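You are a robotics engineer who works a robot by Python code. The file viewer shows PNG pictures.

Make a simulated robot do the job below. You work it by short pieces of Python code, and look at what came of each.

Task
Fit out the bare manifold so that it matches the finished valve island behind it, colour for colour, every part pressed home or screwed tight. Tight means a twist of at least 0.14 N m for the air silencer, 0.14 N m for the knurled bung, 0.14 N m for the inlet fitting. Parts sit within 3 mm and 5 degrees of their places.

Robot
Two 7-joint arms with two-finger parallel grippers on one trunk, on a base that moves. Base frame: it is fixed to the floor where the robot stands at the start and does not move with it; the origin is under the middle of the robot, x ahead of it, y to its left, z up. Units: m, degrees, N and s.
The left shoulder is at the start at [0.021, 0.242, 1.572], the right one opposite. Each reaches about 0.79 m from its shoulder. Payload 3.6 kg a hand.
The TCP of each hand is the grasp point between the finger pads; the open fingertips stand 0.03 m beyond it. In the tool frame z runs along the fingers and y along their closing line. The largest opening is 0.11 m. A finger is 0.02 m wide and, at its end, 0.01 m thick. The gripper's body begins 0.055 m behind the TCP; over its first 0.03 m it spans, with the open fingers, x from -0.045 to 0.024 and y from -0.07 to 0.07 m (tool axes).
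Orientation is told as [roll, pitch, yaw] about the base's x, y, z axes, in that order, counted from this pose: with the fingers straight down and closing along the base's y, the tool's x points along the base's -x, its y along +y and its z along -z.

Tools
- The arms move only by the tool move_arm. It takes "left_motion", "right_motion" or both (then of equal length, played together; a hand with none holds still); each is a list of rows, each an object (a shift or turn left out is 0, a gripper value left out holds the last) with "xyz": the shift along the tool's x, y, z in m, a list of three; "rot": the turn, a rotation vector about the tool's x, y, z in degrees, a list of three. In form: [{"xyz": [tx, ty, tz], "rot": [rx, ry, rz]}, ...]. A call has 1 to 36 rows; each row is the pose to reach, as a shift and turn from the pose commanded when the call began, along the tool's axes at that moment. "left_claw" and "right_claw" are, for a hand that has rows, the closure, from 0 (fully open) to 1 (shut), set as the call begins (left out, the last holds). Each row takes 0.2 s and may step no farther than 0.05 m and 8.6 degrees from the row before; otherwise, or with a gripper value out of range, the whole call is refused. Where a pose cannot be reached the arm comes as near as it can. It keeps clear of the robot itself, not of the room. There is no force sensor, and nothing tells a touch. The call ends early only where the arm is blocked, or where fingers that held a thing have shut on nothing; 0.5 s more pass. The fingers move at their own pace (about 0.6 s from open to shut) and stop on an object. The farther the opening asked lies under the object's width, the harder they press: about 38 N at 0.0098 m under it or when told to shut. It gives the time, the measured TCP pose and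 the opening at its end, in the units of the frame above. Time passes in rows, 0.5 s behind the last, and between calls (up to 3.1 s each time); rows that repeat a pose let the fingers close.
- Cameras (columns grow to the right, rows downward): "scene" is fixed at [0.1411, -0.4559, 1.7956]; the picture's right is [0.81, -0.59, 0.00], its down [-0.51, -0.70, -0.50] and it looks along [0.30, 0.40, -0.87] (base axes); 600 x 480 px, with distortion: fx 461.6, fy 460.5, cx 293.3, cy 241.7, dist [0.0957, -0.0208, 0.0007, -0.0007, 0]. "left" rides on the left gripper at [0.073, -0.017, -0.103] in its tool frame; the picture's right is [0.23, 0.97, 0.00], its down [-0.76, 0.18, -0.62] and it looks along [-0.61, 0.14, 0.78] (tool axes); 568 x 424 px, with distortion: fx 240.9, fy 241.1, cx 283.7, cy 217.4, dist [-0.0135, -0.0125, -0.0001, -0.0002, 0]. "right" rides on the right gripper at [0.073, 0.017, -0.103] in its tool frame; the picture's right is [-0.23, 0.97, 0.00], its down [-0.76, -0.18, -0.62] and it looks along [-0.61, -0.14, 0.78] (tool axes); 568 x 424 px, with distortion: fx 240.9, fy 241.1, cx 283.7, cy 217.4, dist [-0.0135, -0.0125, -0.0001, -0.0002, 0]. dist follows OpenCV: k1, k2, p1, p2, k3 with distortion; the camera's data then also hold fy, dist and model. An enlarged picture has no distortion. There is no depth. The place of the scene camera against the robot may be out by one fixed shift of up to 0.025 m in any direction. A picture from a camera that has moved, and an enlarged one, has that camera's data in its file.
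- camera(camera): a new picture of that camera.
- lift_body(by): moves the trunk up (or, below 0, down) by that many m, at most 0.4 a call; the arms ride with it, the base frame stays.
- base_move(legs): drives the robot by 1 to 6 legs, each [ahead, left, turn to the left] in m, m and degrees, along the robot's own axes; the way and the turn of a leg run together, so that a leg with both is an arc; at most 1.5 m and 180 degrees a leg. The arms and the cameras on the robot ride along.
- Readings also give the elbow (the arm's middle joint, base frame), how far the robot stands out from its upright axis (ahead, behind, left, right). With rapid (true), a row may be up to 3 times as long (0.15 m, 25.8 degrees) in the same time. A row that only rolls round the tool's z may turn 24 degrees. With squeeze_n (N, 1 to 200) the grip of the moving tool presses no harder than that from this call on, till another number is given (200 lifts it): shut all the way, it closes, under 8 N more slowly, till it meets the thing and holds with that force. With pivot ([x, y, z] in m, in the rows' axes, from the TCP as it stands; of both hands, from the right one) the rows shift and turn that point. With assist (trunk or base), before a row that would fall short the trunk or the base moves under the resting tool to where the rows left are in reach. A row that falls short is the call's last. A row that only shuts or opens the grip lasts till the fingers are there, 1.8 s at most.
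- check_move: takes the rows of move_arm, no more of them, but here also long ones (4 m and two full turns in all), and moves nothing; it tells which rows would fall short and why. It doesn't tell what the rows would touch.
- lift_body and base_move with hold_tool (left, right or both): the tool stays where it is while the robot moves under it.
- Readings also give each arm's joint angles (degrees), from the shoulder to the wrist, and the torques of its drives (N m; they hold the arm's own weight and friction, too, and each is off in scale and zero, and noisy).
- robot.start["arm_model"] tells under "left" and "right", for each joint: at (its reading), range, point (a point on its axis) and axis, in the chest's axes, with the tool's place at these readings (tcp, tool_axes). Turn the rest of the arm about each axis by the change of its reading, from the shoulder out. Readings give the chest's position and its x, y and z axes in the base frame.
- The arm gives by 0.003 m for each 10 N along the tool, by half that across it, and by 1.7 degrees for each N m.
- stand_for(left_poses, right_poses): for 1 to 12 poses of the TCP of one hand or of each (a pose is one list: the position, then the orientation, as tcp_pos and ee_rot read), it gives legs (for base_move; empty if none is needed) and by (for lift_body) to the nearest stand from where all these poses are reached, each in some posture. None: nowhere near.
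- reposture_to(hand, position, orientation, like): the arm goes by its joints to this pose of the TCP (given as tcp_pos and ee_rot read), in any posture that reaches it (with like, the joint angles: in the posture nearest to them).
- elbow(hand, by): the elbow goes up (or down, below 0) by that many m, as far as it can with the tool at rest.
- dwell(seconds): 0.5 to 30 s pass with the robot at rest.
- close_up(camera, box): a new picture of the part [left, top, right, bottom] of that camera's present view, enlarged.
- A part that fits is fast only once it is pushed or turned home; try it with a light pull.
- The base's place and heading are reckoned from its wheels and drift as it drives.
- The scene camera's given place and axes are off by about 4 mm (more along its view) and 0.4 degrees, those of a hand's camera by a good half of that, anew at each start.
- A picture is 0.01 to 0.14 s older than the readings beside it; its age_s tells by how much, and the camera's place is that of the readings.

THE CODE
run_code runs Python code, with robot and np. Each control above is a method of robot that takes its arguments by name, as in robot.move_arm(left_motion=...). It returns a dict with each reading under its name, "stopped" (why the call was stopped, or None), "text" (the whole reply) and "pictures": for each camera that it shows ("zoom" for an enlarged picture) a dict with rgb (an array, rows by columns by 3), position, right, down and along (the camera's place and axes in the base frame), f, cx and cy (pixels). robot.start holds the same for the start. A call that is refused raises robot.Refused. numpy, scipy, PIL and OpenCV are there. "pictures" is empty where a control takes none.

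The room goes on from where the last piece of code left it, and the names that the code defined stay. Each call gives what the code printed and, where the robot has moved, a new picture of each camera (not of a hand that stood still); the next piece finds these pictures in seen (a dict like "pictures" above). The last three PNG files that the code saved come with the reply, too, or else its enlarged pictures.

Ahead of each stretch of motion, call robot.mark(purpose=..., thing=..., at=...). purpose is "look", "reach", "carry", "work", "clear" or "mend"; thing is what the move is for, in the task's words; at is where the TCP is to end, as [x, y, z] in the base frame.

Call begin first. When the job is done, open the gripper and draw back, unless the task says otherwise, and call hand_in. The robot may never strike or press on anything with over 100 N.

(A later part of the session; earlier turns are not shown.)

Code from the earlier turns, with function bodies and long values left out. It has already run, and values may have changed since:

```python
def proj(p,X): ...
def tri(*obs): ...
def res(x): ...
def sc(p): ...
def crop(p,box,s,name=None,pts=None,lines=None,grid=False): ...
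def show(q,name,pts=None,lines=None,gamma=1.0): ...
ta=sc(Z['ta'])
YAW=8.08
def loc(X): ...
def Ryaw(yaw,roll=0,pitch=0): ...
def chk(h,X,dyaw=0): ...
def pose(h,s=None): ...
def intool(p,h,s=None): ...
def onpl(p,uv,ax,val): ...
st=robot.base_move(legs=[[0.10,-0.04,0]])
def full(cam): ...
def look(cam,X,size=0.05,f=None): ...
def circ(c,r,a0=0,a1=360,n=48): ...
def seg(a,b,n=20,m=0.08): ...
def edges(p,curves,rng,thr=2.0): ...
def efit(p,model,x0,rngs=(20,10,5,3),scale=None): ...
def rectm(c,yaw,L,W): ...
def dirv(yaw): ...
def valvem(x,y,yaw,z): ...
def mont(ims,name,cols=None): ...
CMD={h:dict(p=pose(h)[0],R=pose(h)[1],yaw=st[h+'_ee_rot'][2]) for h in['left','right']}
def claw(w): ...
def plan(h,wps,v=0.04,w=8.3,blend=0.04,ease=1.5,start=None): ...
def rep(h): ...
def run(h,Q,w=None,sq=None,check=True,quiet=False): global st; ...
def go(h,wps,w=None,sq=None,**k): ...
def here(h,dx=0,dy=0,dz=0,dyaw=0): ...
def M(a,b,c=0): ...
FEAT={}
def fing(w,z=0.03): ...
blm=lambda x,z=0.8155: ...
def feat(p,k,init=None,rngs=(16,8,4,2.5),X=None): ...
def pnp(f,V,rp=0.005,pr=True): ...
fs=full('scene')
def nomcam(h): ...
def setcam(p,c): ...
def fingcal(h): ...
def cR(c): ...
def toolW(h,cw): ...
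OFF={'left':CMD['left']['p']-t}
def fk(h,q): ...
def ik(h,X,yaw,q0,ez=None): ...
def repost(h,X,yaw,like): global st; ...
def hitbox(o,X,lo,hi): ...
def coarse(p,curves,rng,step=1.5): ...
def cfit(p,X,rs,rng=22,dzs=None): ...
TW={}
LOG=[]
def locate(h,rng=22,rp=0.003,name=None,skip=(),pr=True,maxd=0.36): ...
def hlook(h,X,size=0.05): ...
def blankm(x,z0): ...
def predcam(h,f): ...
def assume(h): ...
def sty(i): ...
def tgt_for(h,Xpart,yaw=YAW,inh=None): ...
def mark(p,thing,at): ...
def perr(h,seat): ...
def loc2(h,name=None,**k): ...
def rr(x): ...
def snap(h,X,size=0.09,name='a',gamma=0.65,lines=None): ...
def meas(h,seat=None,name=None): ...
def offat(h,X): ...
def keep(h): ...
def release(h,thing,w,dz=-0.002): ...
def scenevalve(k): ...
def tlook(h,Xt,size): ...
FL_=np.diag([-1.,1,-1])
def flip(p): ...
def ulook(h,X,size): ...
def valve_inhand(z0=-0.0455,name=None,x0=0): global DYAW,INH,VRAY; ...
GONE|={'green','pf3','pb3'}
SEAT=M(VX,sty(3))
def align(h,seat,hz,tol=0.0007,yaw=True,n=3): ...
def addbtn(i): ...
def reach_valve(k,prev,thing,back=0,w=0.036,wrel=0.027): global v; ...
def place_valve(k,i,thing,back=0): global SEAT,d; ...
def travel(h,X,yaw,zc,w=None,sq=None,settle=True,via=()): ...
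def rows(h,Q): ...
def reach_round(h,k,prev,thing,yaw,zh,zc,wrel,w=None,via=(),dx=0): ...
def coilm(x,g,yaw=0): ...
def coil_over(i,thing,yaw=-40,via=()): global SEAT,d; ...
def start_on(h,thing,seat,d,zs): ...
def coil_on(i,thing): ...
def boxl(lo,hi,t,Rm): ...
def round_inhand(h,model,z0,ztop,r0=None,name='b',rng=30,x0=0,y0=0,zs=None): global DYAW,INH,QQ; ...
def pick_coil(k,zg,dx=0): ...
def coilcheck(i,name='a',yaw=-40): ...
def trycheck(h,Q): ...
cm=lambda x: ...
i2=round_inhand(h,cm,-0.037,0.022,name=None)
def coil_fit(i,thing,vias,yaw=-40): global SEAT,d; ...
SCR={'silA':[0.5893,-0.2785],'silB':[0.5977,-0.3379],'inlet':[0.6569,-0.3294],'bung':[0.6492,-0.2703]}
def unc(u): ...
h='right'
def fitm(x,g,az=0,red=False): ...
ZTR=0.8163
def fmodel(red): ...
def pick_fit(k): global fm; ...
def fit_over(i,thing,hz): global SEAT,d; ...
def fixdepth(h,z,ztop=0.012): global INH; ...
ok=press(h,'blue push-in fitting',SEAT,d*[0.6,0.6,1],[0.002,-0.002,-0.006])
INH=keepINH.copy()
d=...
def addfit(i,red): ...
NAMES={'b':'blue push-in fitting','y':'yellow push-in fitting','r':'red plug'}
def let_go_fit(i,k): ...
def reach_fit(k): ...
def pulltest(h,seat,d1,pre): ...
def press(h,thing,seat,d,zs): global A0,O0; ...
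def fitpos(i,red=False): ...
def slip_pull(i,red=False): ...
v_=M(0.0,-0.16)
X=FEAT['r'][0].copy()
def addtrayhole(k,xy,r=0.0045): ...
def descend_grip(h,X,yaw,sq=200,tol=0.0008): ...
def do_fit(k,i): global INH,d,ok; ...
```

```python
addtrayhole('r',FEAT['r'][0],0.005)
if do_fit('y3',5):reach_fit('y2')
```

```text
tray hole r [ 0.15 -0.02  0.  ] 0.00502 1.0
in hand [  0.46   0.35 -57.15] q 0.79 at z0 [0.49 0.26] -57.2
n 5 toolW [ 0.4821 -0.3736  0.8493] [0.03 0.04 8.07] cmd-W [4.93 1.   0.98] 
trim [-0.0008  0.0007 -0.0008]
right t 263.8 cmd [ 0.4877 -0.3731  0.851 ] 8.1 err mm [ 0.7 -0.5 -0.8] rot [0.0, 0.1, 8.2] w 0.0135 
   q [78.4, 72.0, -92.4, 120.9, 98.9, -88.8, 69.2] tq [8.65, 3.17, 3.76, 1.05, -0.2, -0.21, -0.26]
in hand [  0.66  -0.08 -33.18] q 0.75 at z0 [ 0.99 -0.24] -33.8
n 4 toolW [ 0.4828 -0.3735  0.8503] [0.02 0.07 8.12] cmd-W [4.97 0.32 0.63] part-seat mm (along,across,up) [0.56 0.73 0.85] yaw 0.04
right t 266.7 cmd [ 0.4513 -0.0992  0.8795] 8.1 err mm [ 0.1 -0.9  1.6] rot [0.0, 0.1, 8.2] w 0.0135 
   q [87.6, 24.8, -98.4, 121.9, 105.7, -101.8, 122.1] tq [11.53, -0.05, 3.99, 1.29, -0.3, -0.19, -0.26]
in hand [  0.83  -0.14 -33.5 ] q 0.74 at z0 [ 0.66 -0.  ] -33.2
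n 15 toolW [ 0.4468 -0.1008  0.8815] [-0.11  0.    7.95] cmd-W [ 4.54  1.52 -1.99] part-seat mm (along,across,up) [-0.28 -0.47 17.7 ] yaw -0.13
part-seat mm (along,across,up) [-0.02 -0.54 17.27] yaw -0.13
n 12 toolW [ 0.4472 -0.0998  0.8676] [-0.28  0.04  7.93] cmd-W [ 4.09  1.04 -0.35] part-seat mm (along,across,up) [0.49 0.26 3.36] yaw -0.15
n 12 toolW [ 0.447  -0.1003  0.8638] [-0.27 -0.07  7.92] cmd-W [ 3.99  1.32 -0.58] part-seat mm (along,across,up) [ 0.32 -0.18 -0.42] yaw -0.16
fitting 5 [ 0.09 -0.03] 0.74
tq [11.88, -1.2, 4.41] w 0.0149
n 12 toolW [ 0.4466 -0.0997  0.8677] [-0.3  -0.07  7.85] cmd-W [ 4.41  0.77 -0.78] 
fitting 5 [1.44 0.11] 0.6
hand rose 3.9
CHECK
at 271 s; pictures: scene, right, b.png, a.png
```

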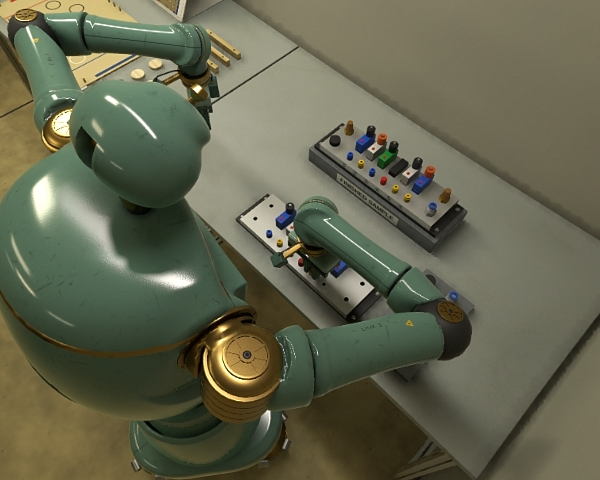

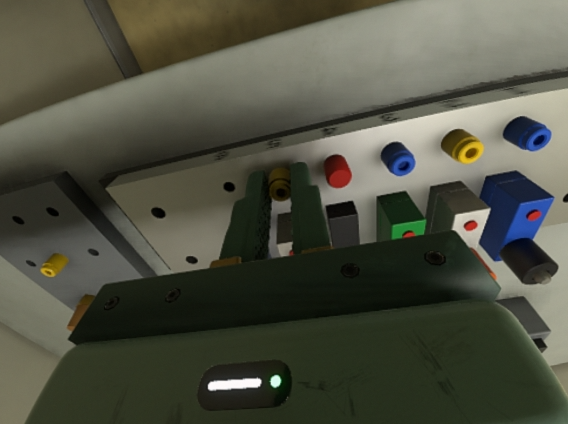

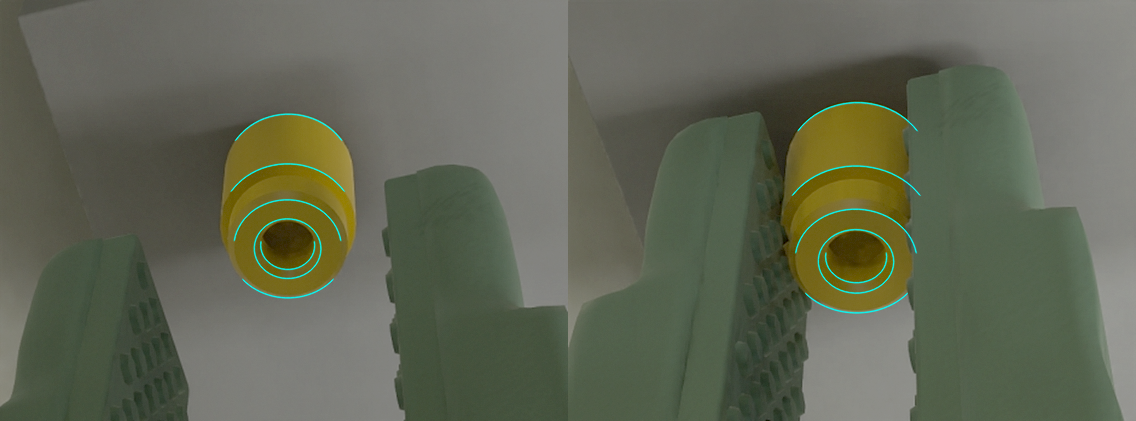

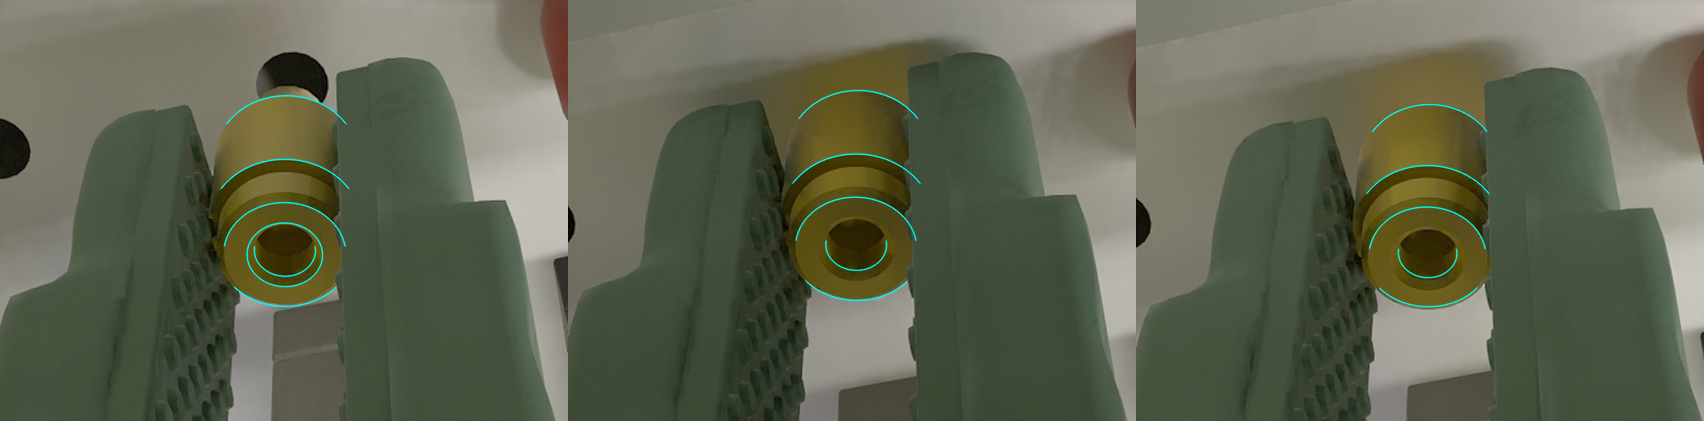

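```python
def press_pull(i,thing,red=False):
    global d
    h='right';A=here(h,-0.6*d[0],-0.6*d[1]);A[2]=TW[h][0][2]-d[2]-0.0005
    run(h,[A+[0,0,z,0] for z in[0.002,-0.002,-0.006]],quiet=True);OFF[h][2]=-0.006;print('press tq',st['right_joint torques'][:3]);d=meas(h,SEAT);e0,i0=fitpos(i,red);assert d[2]<0.0008 and e0[0]<0.0003
    z0=TW[h][0][2];A[2]=z0;run(h,[A+[0,0,z,0] for z in[-0.003,-0.001,-0.0001,0.0006]],quiet=True);print('pull tq',st['right_joint torques'][:3]);OFF[h][2]=0.0006;meas(h)
    e1,i2=fitpos(i,red);rise=TW[h][0][2]-z0;print('hand rose',round(rise*1e3,2));mont([i0,i2],'c');ok=rise<0.0002
    print('HOLDS' if ok else 'CHECK')
    if ok:release(h,thing,0.024,dz=0);meas(h);print('sprang up',round((TW[h][0][2]-z0)*1e3,2));addfit(i,red)
    return ok
thing=NAMES['y'];mark('mend',thing,here(h))
run(h,[here(h,dz=z) for z in[0,0.001,0.006,0.013,0.018,0.017,0.013,0.011]],sq=200)
round_inhand(h,fm,-INH[2]-0.0008,0.018,name='b',x0=-INH[0],rng=20);fixdepth(h,INH[2]+0.0002);d=meas(h,SEAT)
d=align(h,SEAT,0.014,tol=0.0015,yaw=False,n=1)
d=start_on(h,thing,SEAT,d*[0.9,0.9,1],[0.013,0.011,0.008,0.005])
if press_pull(5,thing):reach_fit('y2')
```

```text
right t 273.0 cmd [ 0.451  -0.0989  0.8779] 8.1 err mm [0.1 1.7 0.4] rot [-0.1, 0.1, 8.1] w 0.0135 
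   q [86.9, 24.3, -98.1, 121.5, 105.5, -102.4, 122.6] tq [11.65, -0.37, 3.86, 1.17, -0.29, -0.21, -0.22]
in hand [  0.94  -0.08 -34.42] q 0.79 at z0 [ 1.16 -0.22] -34.7
n 15 toolW [ 0.4465 -0.0988  0.8787] [-0.24 -0.03  7.82] cmd-W [ 4.48 -0.16 -0.71] part-seat mm (along,across,up) [-0.01  1.45 13.73] yaw -0.26
part-seat mm (along,across,up) [-0.01  1.45 13.73] yaw -0.26
n 12 toolW [ 0.4464 -0.1006  0.8696] [-0.18 -0.12  7.82] cmd-W [ 4.78  0.34 -0.37] part-seat mm (along,across,up) [-0.31 -0.28  4.66] yaw -0.26
press tq [8.27, -0.12, 1.14]
n 12 toolW [ 0.4469 -0.1004  0.8647] [-0.06 -0.15  7.81] cmd-W [ 4.45  0.31 -6.24] part-seat mm (along,across,up) [ 0.22 -0.05 -0.26] yaw -0.27
fitting 5 [-0.01 -0.  ] 0.8
pull tq [12.89, 0.2, 4.03]
n 12 toolW [ 0.447  -0.1004  0.8647] [-0.04  0.06  7.79] cmd-W [4.32 0.34 0.61] 
fitting 5 [ 0.05 -0.02] 0.8
hand rose -0.01
HOLDS
released 0.024
n 11 toolW [ 0.4471 -0.1015  0.8657] [-0.02  0.02  7.79] cmd-W [ 4.2   1.41 -0.4 ] 
sprang up 1.0
fitting 5 [ 0.18 -0.18  0.  ] 0.72
right t 279.3 cmd [ 0.531  -0.3266  0.8734] 8.1 err mm [-2.6  0.2 -0.6] rot [0.2, 0.1, 8.1] w 0.024 
   q [81.8, 61.4, -89.5, 115.5, 105.5, -96.4, 76.3] tq [10.05, 1.96, 4.12, 0.59, -0.29, -0.17, -0.3]
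locate right {'FR': 0.03, 'BR': 0.04, 'tb1': 0.08, 'ty1': 0.09, 'tr': 0.05}
  toolW [ 0.5247 -0.3272  0.8732] [0.15 0.17 7.95] cmd-W [6.23 0.64 0.22] camread-W [5.95 2.48 0.33] dr [ 0.02  0.02 -0.1 ]
at 279 s; pictures: scene, right, b.png, c.png, a.png
```

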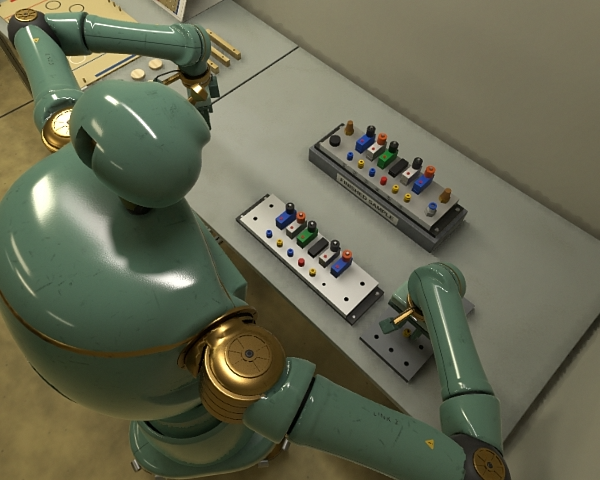

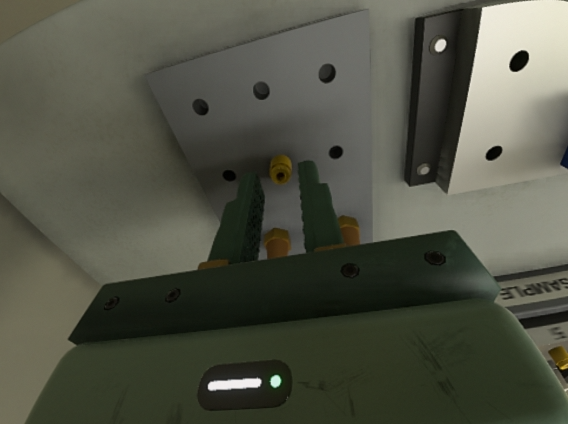

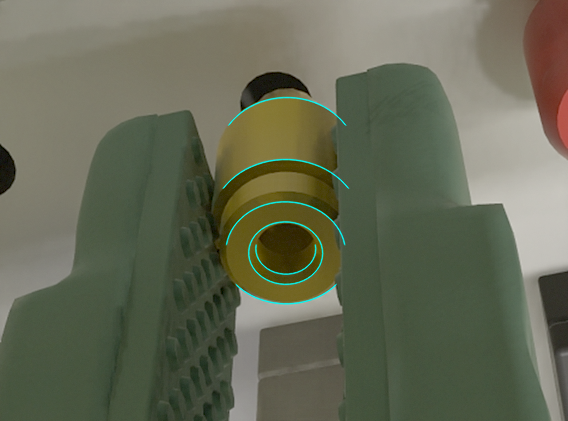

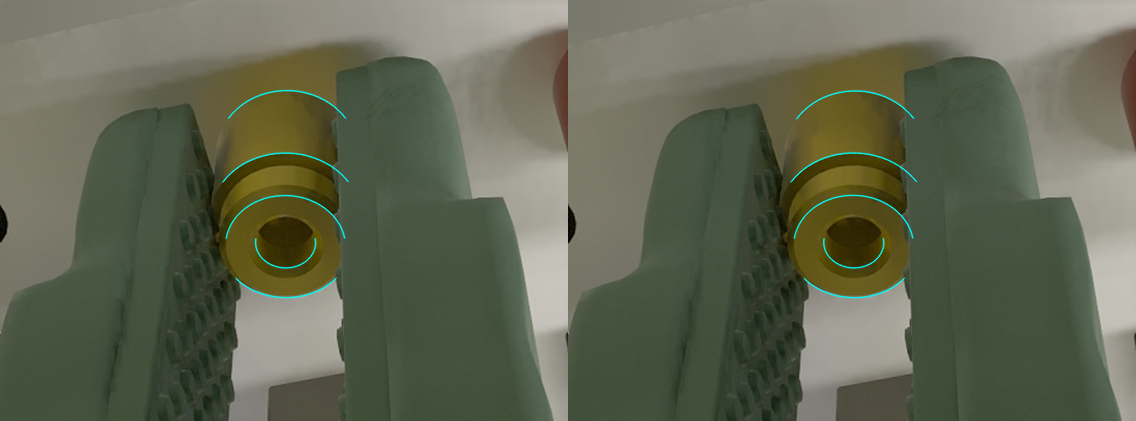

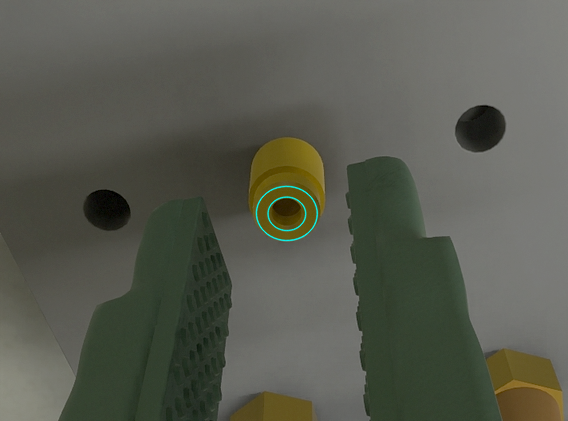

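```python
for k in['y3','b2']:addtrayhole(k,FEAT[k][0],0.005)
pick_fit('y2');zi=TW[h][0][2]-0.8164
i1=fit_over(6,thing,0.017);fixdepth(h,zi);assert len(LOG[-1]['V'])>=4 and QQ>0.55
d=align(h,SEAT,0.0145,tol=0.0018,yaw=False,n=2)
d=start_on(h,thing,SEAT,d*[0.9,0.9,1],[min(0.0145,d[2]),0.013,0.011,0.008,0.005])
print(press_pull(6,thing))
```

```text
tray hole y3 [0.16 0.15 0.  ] 0.005 1.0
tray hole b2 [-0.04  0.16  0.  ] 0.00496 1.0
in hand [  2.22  -0.71 -57.03] q 0.84 at z0 [ 2.1  -0.73] -56.9
n 7 toolW [ 0.5269 -0.3277  0.8506] [0.16 0.15 7.97] cmd-W [ 6.08  0.81 -0.32] 
right t 281.1 cmd [ 0.533  -0.3269  0.8503] 8.1 err mm [-1.6 -0.4 -0.2] rot [0.2, 0.1, 8.1] w 0.013 
   q [79.0, 60.3, -89.7, 113.1, 102.0, -93.5, 74.4] tq [10.07, 1.99, 3.9, 0.84, -0.15, -0.2, -0.26]
in hand [ -0.24  -0.09 -34.84] q 0.76 at z0 [-0.85  0.06] -33.8
n 7 toolW [ 0.5275 -0.3277  0.851 ] [0.17 0.18 7.97] cmd-W [ 5.49  0.88 -0.65] part-seat mm (along,across,up) [ 0.34 -0.33 -0.17] yaw -0.11
right t 283.5 cmd [ 0.4576 -0.1344  0.8804] 8.1 err mm [-0.9 -1.1  0.3] rot [0.1, 0.0, 8.0] w 0.013 
   q [86.7, 31.9, -97.4, 124.8, 105.0, -102.1, 118.1] tq [11.38, 0.63, 3.87, 1.33, -0.17, -0.24, -0.26]
in hand [ -0.23  -0.08 -34.87] q 0.79 at z0 [-0.24 -0.  ] -34.8
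n 13 toolW [ 0.4531 -0.1354  0.8814] [-0.11 -0.02  7.82] cmd-W [ 4.48  0.95 -1.  ] part-seat mm (along,across,up) [ 0.09  0.41 16.25] yaw -0.26
part-seat mm (along,across,up) [-0.08  0.46 16.55] yaw -0.26
n 11 toolW [ 0.4528 -0.1356  0.8683] [-0.19 -0.02  7.83] cmd-W [4.94 0.73 0.54] part-seat mm (along,across,up) [-0.43  0.28  3.46] yaw -0.25
press tq [8.26, -0.53, 1.95]
n 11 toolW [ 0.4532 -0.1357  0.8653] [-0.28  0.19  7.85] cmd-W [ 4.79  0.79 -6.91] part-seat mm (along,across,up) [-0.15 -0.02  0.41] yaw -0.23
fitting 6 [ 0.1  -0.04] 0.87
pull tq [11.66, -0.41, 4.49]
n 11 toolW [ 0.4532 -0.1358  0.8653] [-0.19  0.19  7.87] cmd-W [4.78 0.86 0.59] 
fitting 6 [ 0.1  -0.07] 0.9
hand rose 0.01
HOLDS
released 0.0243
n 10 toolW [ 0.4543 -0.1348  0.8659] [-0.22  0.25  7.87] cmd-W [ 3.71 -0.18 -0.03] 
sprang up 0.63
fitting 6 [ 0.24 -0.17  0.  ] 0.73
True
at 287 s; pictures: scene, right, b.png, c.png
```

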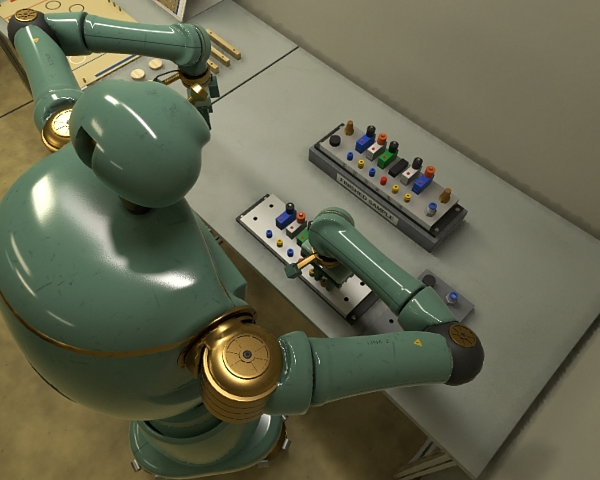

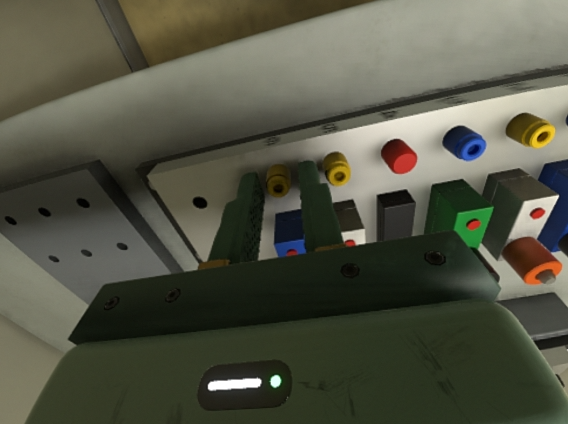

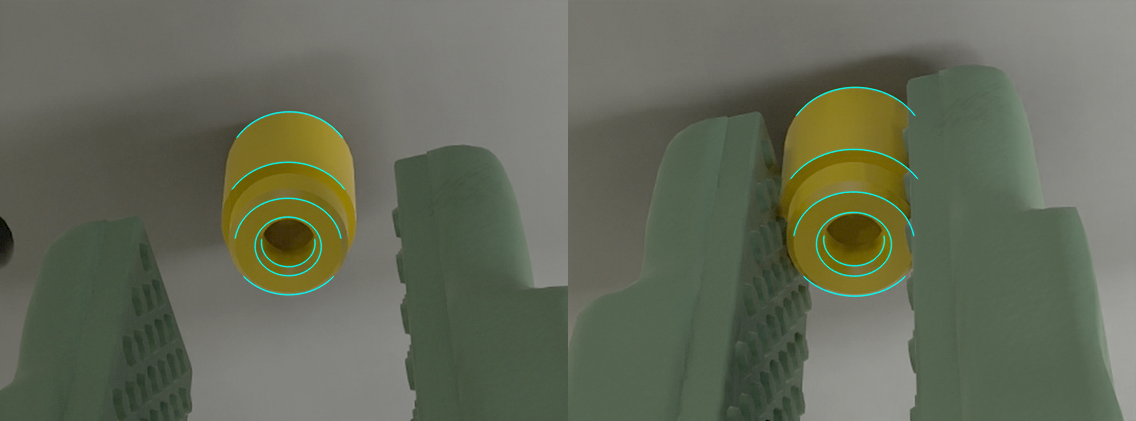

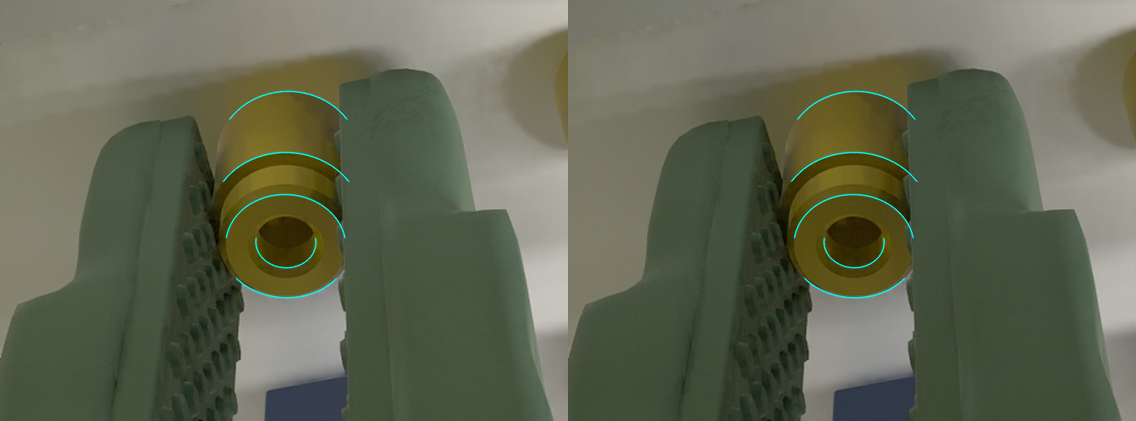

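```python
o_=sc(fs)['position']
def shiftz(xy,z0,z1):X=np.r_[xy,z0];return o_+(X-o_)*(z1-o_[2])/(z0-o_[2])
SP={'silA':shiftz(SCR['silA'],0.8178,ZTR),'silB':shiftz(SCR['silB'],0.8178,ZTR),'inlet':shiftz(SCR['inlet'],0.8178,ZTR),'bung':shiftz(SCR['bung'],0.8178,ZTR)};print(SP)
def hexp(c,R_,a0):return np.array([np.array(c)+R_*dirv(a0+60*i) for i in range(7)])
def sill(c,a0):c=np.array(c);return [hexp(c,0.0123,a0),hexp(c+[0,0,0.012],0.0123,a0),circ(c+[0,0,0.036],0.007)]
X=SP['silA'].copy();X[2]=0.877;mark('reach','air silencer',X-[0,0,0.027])
travel(h,X,YAW+120,0.915,w=0.030,sq=200);loc2(h,name='b');snap(h,SP['silA']+[0,0,0.015],0.04,lines=sill(SP['silA'],YAW))
```

```text
{'silA': array([ 0.59  , -0.2782,  0.8163]), 'silB': array([ 0.5984, -0.3377,  0.8163]), 'inlet': array([ 0.6577, -0.3292,  0.8163]), 'bung': array([ 0.65  , -0.27  ,  0.8163])}
right t 291.5 cmd [ 0.5947 -0.2774  0.8773] 128.1 err mm [ 0.9 -0.5 -0.1] rot [0.1, -0.1, 127.9] w 0.0302 
   q [71.4, 45.4, -70.8, 100.6, 107.9, -112.7, -39.5] tq [12.82, 1.84, 4.13, 1.34, -0.25, -0.23, -0.21]
locate right {'tb1': 0.02, 'ty1': 0.05, 'tr': 0.05, 'ty3': 0.06, 'tb2': 0.08}
  toolW [ 0.5901 -0.2781  0.8774] [  0.04  -0.12 127.87] cmd-W [ 4.59  0.62 -0.11] camread-W [5.75 1.62 0.97] dr [ 0.01 -0.   -0.01]
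at 292 s; pictures: scene, right, b.png, a.png
```

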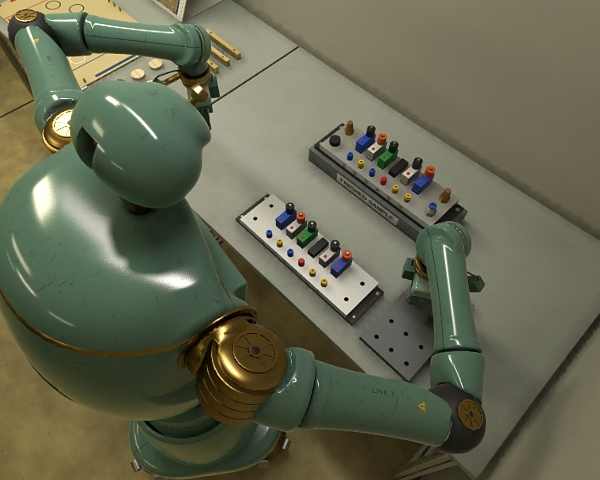

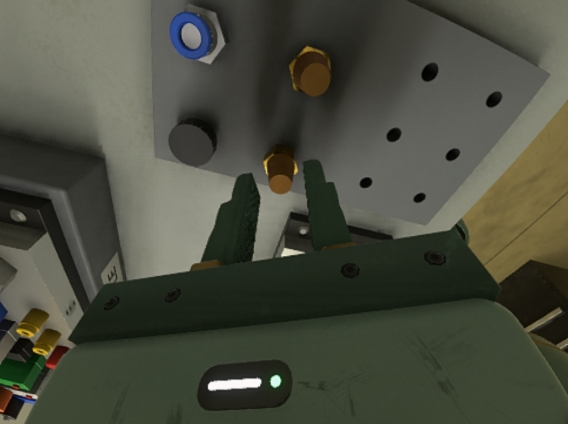

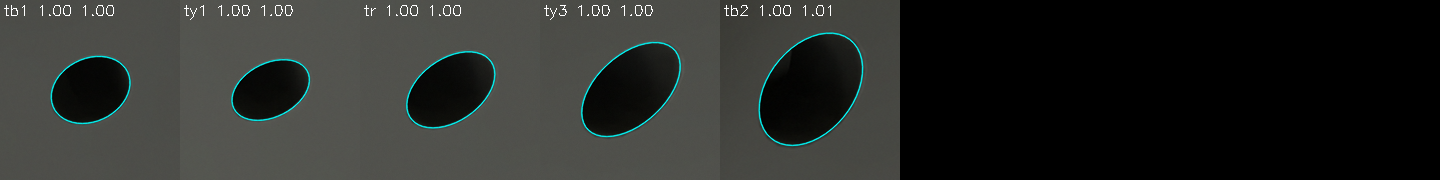

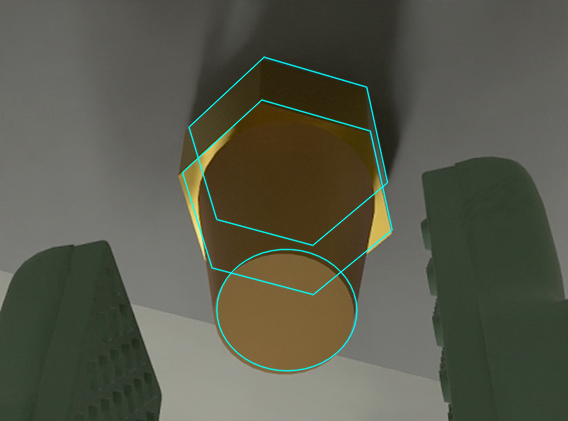

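```python
TOP={'silA':(0.036,[0.007]),'silB':(0.036,[0.007]),'inlet':(0.030,[0.0088]),'bung':(0.014,[0.014])};ims=[]
for k,(H_,rs) in TOP.items():
    X=SP[k]+[0,0,H_];p=hlook(h,X-[0,0,0.008],0.045)
    a1,s1_,q1,l1_=cfit(p,X,rs,12);a2,s2_,q2,l2_=cfit(ta,X,rs,3)
    T,e=tri((p,proj(p,a1)),(ta,proj(ta,a2)));r_=rs[0]*s1_*(p['position'][2]-T[2])/(p['position'][2]-X[2]);print(k,((T-SP[k])*1e3).round(2),e,q1,q2,'r',round(r_*1e3,2))
    ims.append(show(p,None,lines=l1_,gamma=0.6));FEAT[k]=(T,[r_])
mont(ims,'b',2)
```

```text
silA [ 0.06  0.09 36.43] [0.0002, 0.0002] 0.96 0.96 r 6.97
silB [ 0.27  0.5  35.78] [0.0003, 0.0003] 0.98 0.98 r 7.02
inlet [ 0.35  0.59 29.84] [0.0005, 0.0005] 1.0 0.96 r 9.01
bung [-0.99 -0.31 15.94] [0.001, 0.001] 0.23 0.96 r 14.05
at 292 s; pictures: b.png
```

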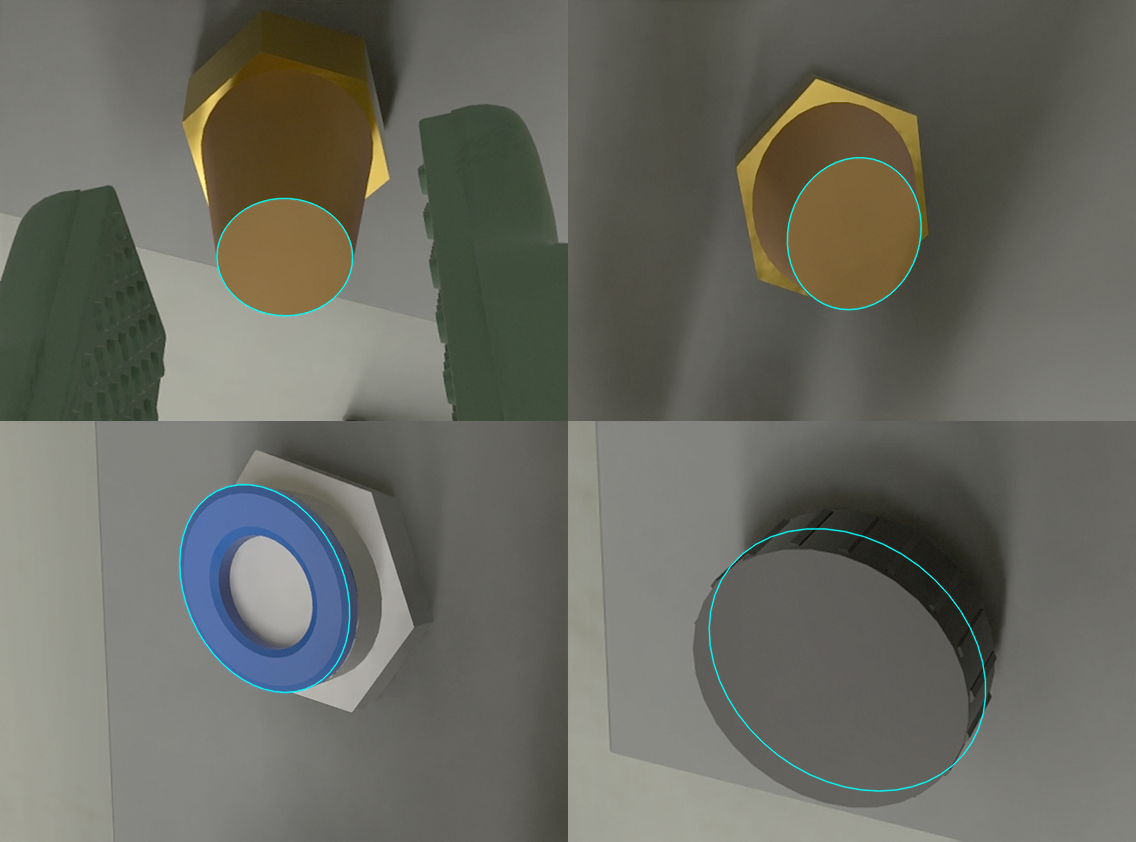

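```python
for k,H_,rs,rg in[('bung',0.014,[0.014],36),('silA',0.036,[0.007],10),('silB',0.036,[0.007],10),('inlet',0.0303,[0.0083,0.0052],10)]:
    X=SP[k]+[0,0,H_];p=hlook(h,X-[0,0,0.008],0.045);a1,s1_,q1,l1_=cfit(p,X,rs,rg);print(k,((a1-X)*1e3).round(2),s1_,q1)
    if k=='bung':a2,_,_,_=cfit(ta,X,rs,4);print(tri((p,proj(p,a1)),(ta,proj(ta,a2))))
    FEAT[k]=(a1,rs);SP[k]=np.r_[a1[:2],ZTR]
def top_inhand(h,zi,H_,rs,x0=0,name=None,rng=30):
    global INH,QQ
    full(h);X=np.array([x0,0,-zi+H_]);p=ulook(h,X-[0,0,0.008],0.04);c,s_,QQ,ln=cfit(p,X,rs,rng);INH=FL_@(c-[0,0,H_]);print('in hand',((c-[0,0,H_])*1e3).round(2),'scale',round(s_,3),'q',QQ)
    return show(p,name,lines=ln,gamma=0.6)
keep(h);descend_grip(h,SP['silA']+[0,0,0.0333],YAW+120);GONE.add('silA');meas(h);zi=TW[h][0][2]-ZTR
i1=top_inhand(h,zi,0.036,[0.007]);perr(h,SP['silA']);assert 0.018<st['right_width']<0.0225 and QQ>0.8
SEAT=FEAT['BR'][0].copy();GONE.add('BR');Y0=255;X=SEAT-Ryaw(Y0)@INH;mark('carry','air silencer',X)
def lift_travel(h,X,yaw,zc,via=()):
    o=offat(h,X);tg=np.array(X)+o;a=here(h);D=yaw-a[3]
    Q=plan(h,[a+[0,0,0.018,0],[a[0],a[1],zc,a[3]+0.15*D]]+list(via)+[[tg[0],tg[1],zc,yaw-0.1*D],[tg[0],tg[1],tg[2]+0.003,yaw]],blend=0.02)
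    run(h,np.vstack([Q,[*tg[:2],tg[2]+0.001,yaw],[*tg,yaw]]));OFF[h]=o
lift_travel(h,X+[0,0,0.019],Y0,0.91)
i2=top_inhand(h,zi,0.036,[0.007]);d=meas(h,SEAT,name='b');mont([i1,i2,show(look('scene',SEAT+[0,0,0.01]),None,gamma=0.6)],'a')
```

```text
bung [-0.13  2.59  0.  ] 1.0166190168338751 0.92
(array([ 0.6489, -0.2698,  0.8344]), [0.0002, 0.0002])
silA [0.02 0.53 0.  ] 0.9992776769854151 0.96
silB [0.29 0.83 0.  ] 1.0008549731212342 0.96
inlet [0.5  1.11 0.  ] 1.0023395861177806 0.59
n 8 toolW [ 0.5899 -0.2774  0.8477] [  0.12  -0.14 128.36] cmd-W [4.67 0.28 1.8 ] 
trim [-0.0001  0.0003 -0.0019]
right t 293.5 cmd [ 0.5947 -0.2774  0.8511] 128.3 err mm [ 1.3 -0.  -0.9] rot [0.2, -0.1, 128.5] w 0.0233 
   q [68.1, 44.3, -70.6, 98.3, 103.4, -109.4, -42.9] tq [12.88, 2.33, 4.18, 1.66, -0.27, -0.22, -0.28]
n 7 toolW [ 0.5911 -0.278   0.8502] [  0.17  -0.18 128.36] cmd-W [3.53 0.59 0.94] 
in hand [  1.09  -0.37 -33.88] scale 1.014 q 0.96
part-seat mm (along,across,up) [0.7  0.76 0.  ] yaw 120.28
Traceback (most recent call last):
  File "code101", line 11, in <module>
    i1=top_inhand(h,zi,0.036,[0.007]);perr(h,SP['silA']);assert 0.018<st['right_width']<0.0225 and QQ>0.8
                                                                ^^^^^^^^^^^^^^^^^^^^^^^^^^^^^^^^^^^^^^^^^
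AssertionError
at 294 s; pictures: scene, right, 4016_zoom.png, 4017_zoom.png, 4019_zoom.png
```

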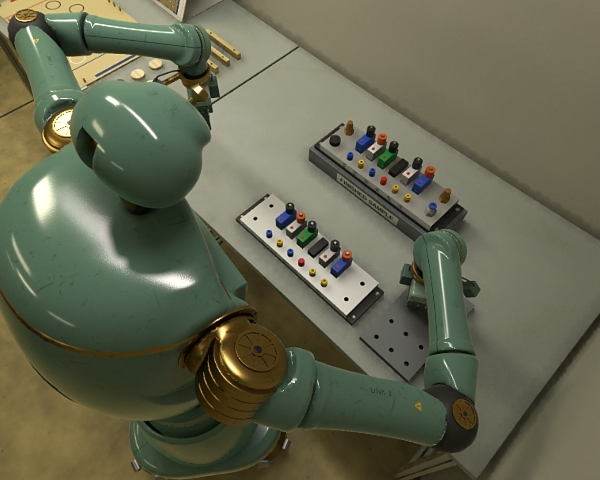

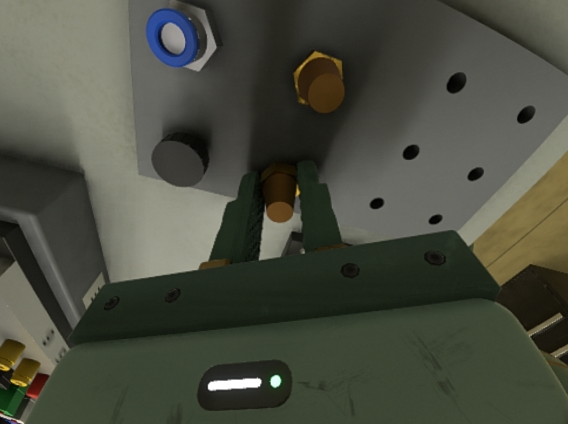

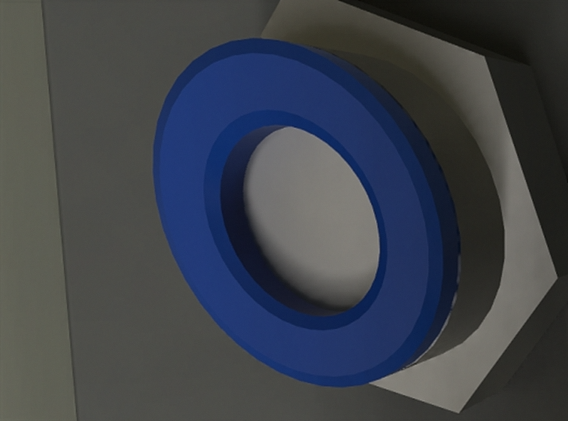

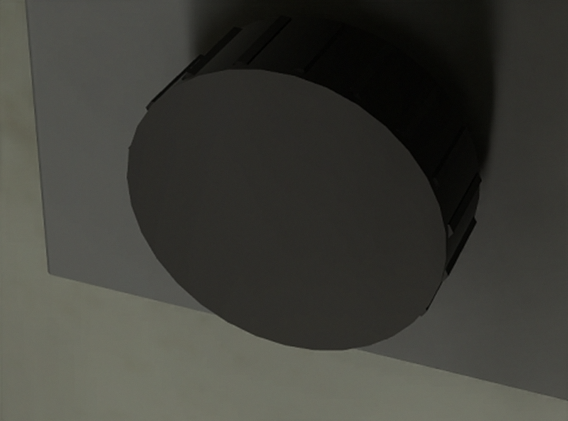

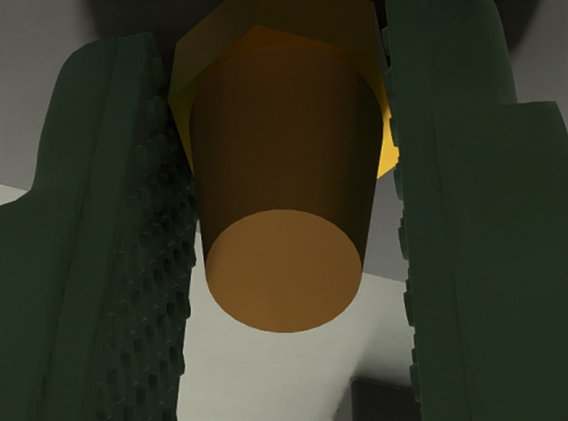

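```python
FEAT['bung']=(np.array([0.6489,-0.2696,0.8343]),[0.0138]);SP['bung']=np.array([0.6489,-0.2696,ZTR])
st=robot.dwell(seconds=0.5);rep(h);meas(h);zi=TW[h][0][2]-ZTR;i1=top_inhand(h,zi,0.036,[0.007]);perr(h,SP['silA'])
c=FL_@INH;p=ulook(h,c+[0,0,0.014],0.04);show(crop(p,[84,0,484,421],2),'a',lines=sill(c,0),gamma=0.5)
```

```text
right t 294.0 cmd [ 0.5947 -0.2774  0.8511] 128.3 err mm [ 1.3 -0.  -0.9] rot [0.2, -0.1, 128.5] w 0.0233 
   q [68.1, 44.3, -70.6, 98.3, 103.4, -109.4, -42.9] tq [12.76, 2.29, 4.31, 1.77, -0.26, -0.23, -0.27]
n 7 toolW [ 0.5911 -0.2779  0.8503] [  0.12  -0.16 128.42] cmd-W [3.59 0.49 0.83] 
in hand [  1.17  -0.39 -33.98] scale 1.015 q 0.96
part-seat mm (along,across,up) [0.67 0.95 0.  ] yaw 120.34
at 294 s; pictures: scene, a.png
```

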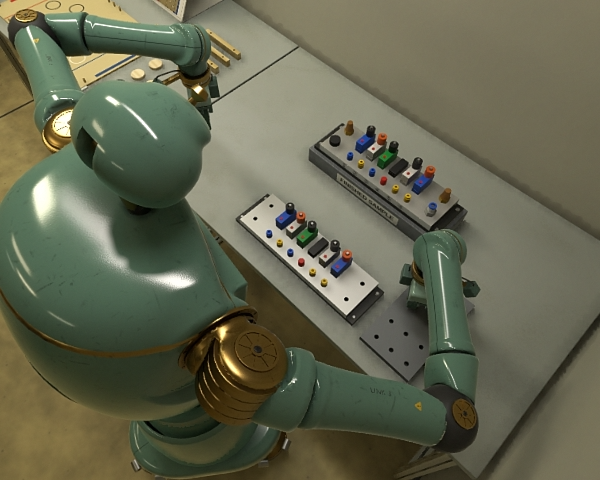

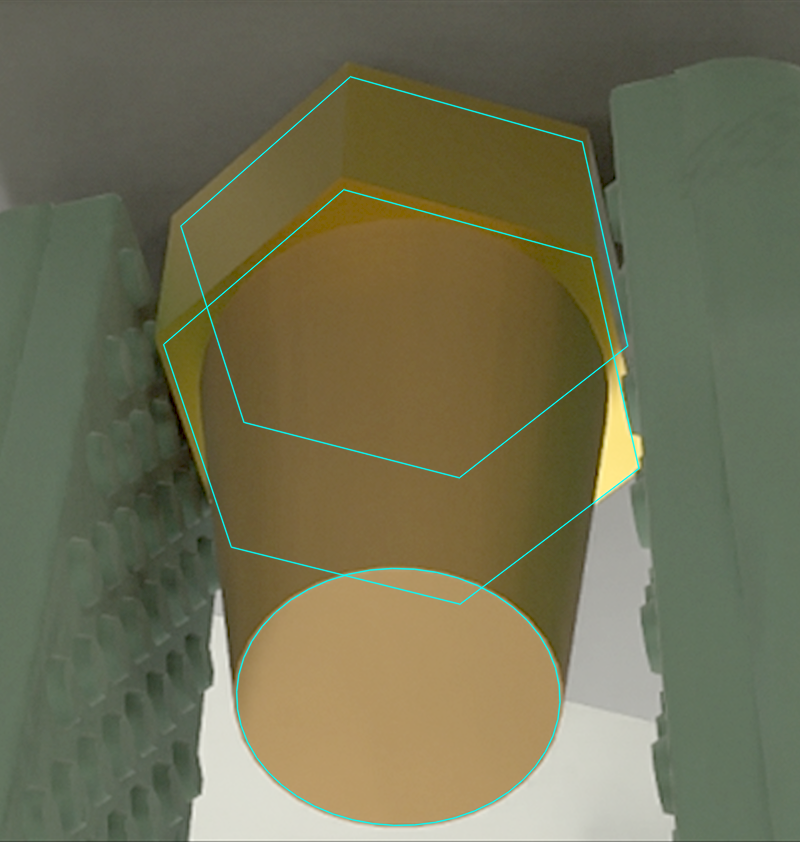

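```python
def top_inhand(h,zi,H_,rs,x0=0,name=None,rng=30,free=True):
    global INH,QQ
    full(h);X=np.array([x0,0,-zi+H_]);p=ulook(h,X-[0,0,0.008],0.04);c,s_,QQ,ln=cfit(p,X,rs,rng);o=p['position']
    k1=1/s_;k2=(-0.00008-o[1])/(c[1]-o[1]);c2=o+(c-o)*(k1+k2)/2 if free else c
    INH=FL_@(c2-[0,0,H_]);print('in hand',((c2-[0,0,H_])*1e3).round(2),'k',round(k1,3),round(k2,3),'q',QQ)
    return show(p,name,lines=ln,gamma=0.6)
i1=top_inhand(h,zi,0.036,[0.007])
SEAT=FEAT['BR'][0].copy();GONE.add('BR');Y0=250;X=SEAT-Ryaw(Y0)@INH;mark('carry','air silencer',X)
def lift_travel(h,X,yaw,zc,via=()):
    o=offat(h,X);tg=np.array(X)+o;a=here(h);D=yaw-a[3]
    Q=plan(h,[a+[0,0,0.018,0],[a[0],a[1],zc,a[3]+0.15*D]]+list(via)+[[tg[0],tg[1],zc,yaw-0.1*D],[tg[0],tg[1],tg[2]+0.003,yaw]],blend=0.02)
    run(h,np.vstack([Q,[*tg[:2],tg[2]+0.001,yaw],[*tg,yaw]]));OFF[h]=o
lift_travel(h,X+[0,0,0.019],Y0,0.91)
i2=top_inhand(h,INH[2],0.036,[0.007]);d=meas(h,SEAT,name='b');mont([i1,i2,show(hlook(h,SEAT+[0,0,0.01],0.05),None,gamma=0.6),show(look('scene',SEAT+[0,0,0.01]),None,gamma=0.6)],'a',2)
```

```text
in hand [  0.02  -0.09 -32.43] k 0.985 0.984 q 0.96
right t 298.1 cmd [ 0.5283 -0.1857  0.8814] 250.0 err mm [ 2.1 -0.7 -0.5] rot [-0.1, -0.1, -110.2] w 0.0233 
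   q [61.0, 34.5, -62.6, 113.8, 111.0, -132.1, -133.4] tq [11.45, 0.91, 3.76, 2.32, -0.32, -0.2, -0.24]
in hand [ -0.14  -0.11 -32.21] k 0.999 0.996 q 0.81
n 6 toolW [ 0.5253 -0.1869  0.882 ] [  -0.06   -0.19 -110.52] cmd-W [ 3.03  1.2  -0.53] part-seat mm (along,across,up) [ 1.44 -0.47 19.44] yaw -118.6
at 298 s; pictures: scene, right, b.png, a.png
```

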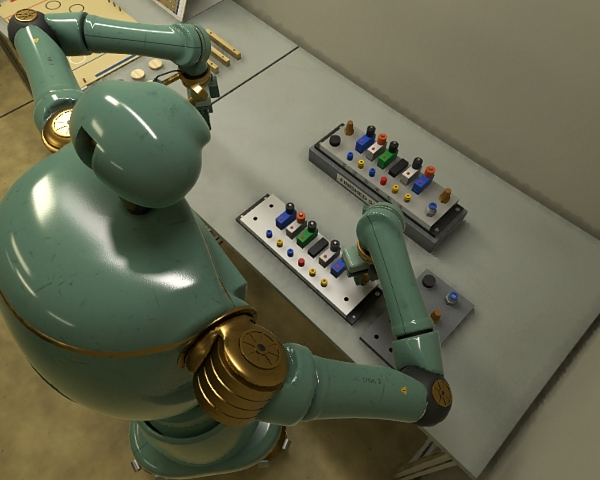

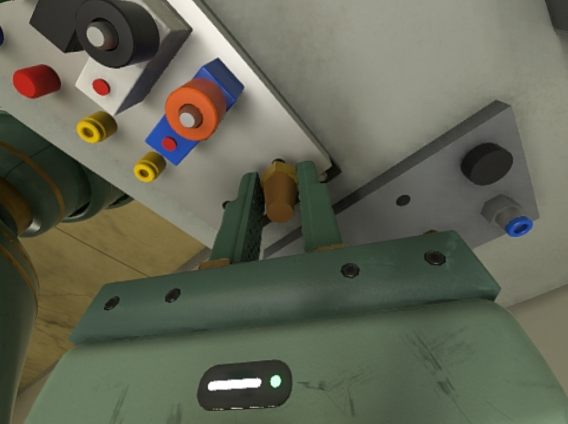

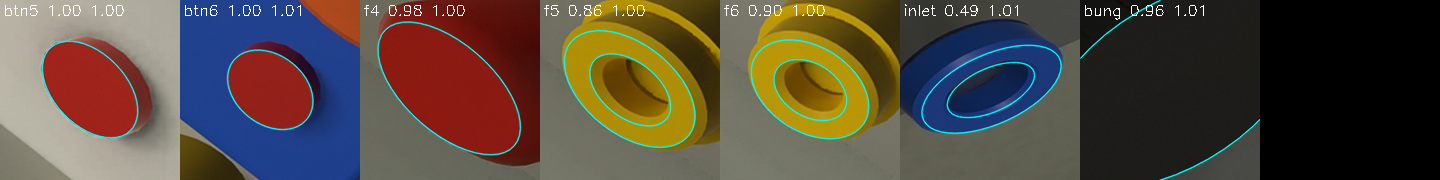

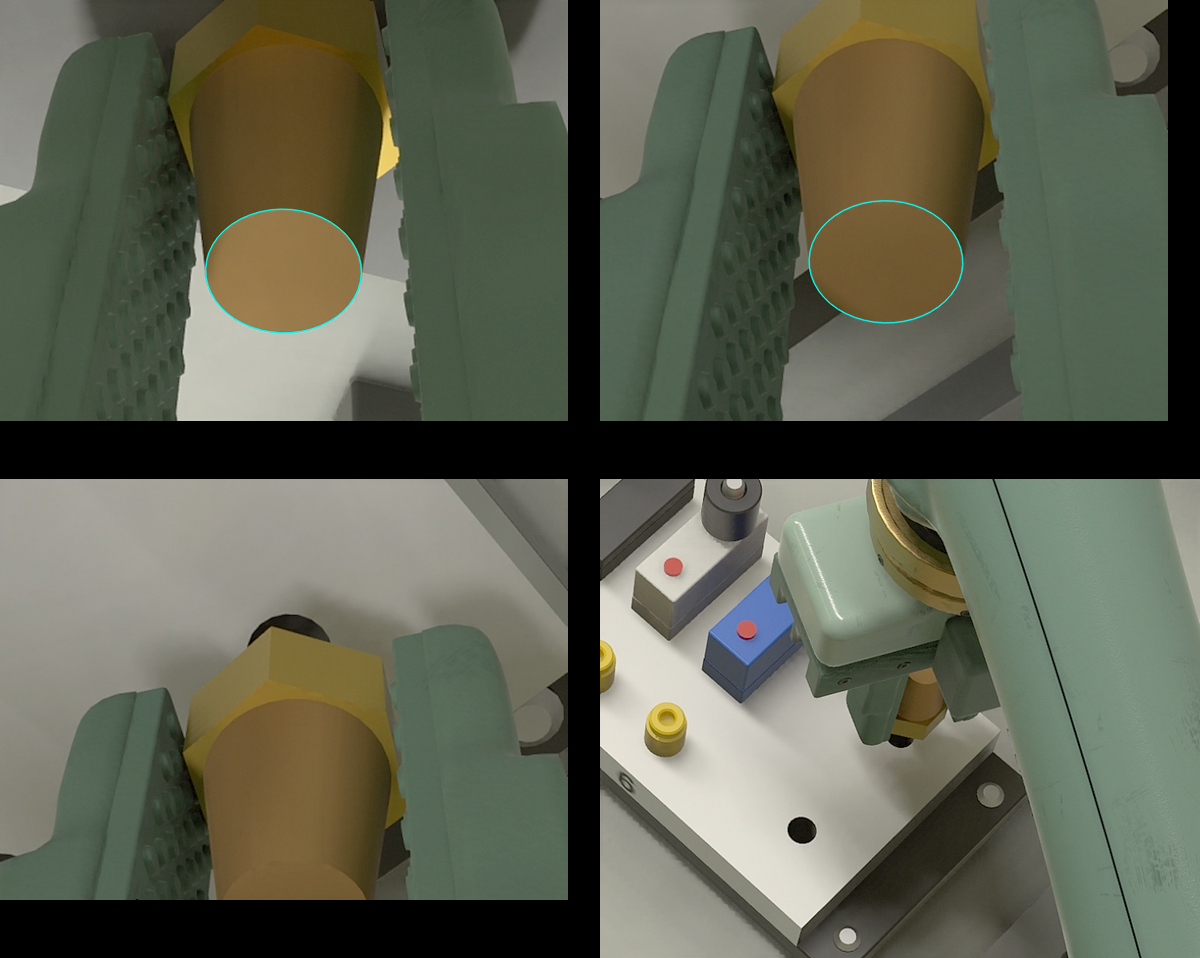

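```python
thing='air silencer'
d=start_on(h,thing,SEAT,d*[0.9,0.9,1],[0.017,0.0145,0.013])
def lower_to(zs,g=0.9):
    global d
    a=here(h,-g*d[0],-g*d[1]);a[2]=TW[h][0][2]-d[2]-0.0003;run(h,[a+[0,0,z,0] for z in zs]);OFF[h][2]=-0.002;d=meas(h,SEAT)
lower_to([0.012,0.010,0.008,0.006,0.0045]);snap(h,SEAT+[0,0,0.01],0.06)
```

```text
n 6 toolW [ 0.5244 -0.1866  0.8751] [   0.02   -0.16 -110.56] cmd-W [ 2.57  1.21 -0.11] part-seat mm (along,across,up) [ 0.65 -0.13 12.57] yaw -118.64
right t 300.2 cmd [ 0.5264 -0.1854  0.8667] 250.0 err mm [ 0.5 -1.2 -0.5] rot [0.2, -0.1, -110.3] w 0.0233 
   q [57.5, 33.9, -61.1, 113.5, 107.5, -132.1, -134.8] tq [9.75, 1.5, 2.9, 2.4, 0.43, -0.02, -0.32]
n 5 toolW [ 0.5236 -0.1868  0.8668] [   0.24   -0.13 -110.67] cmd-W [ 2.78  1.36 -0.04] part-seat mm (along,across,up) [-0.05 -0.18  4.24] yaw -118.75
at 300 s; pictures: scene, right, a.png
```

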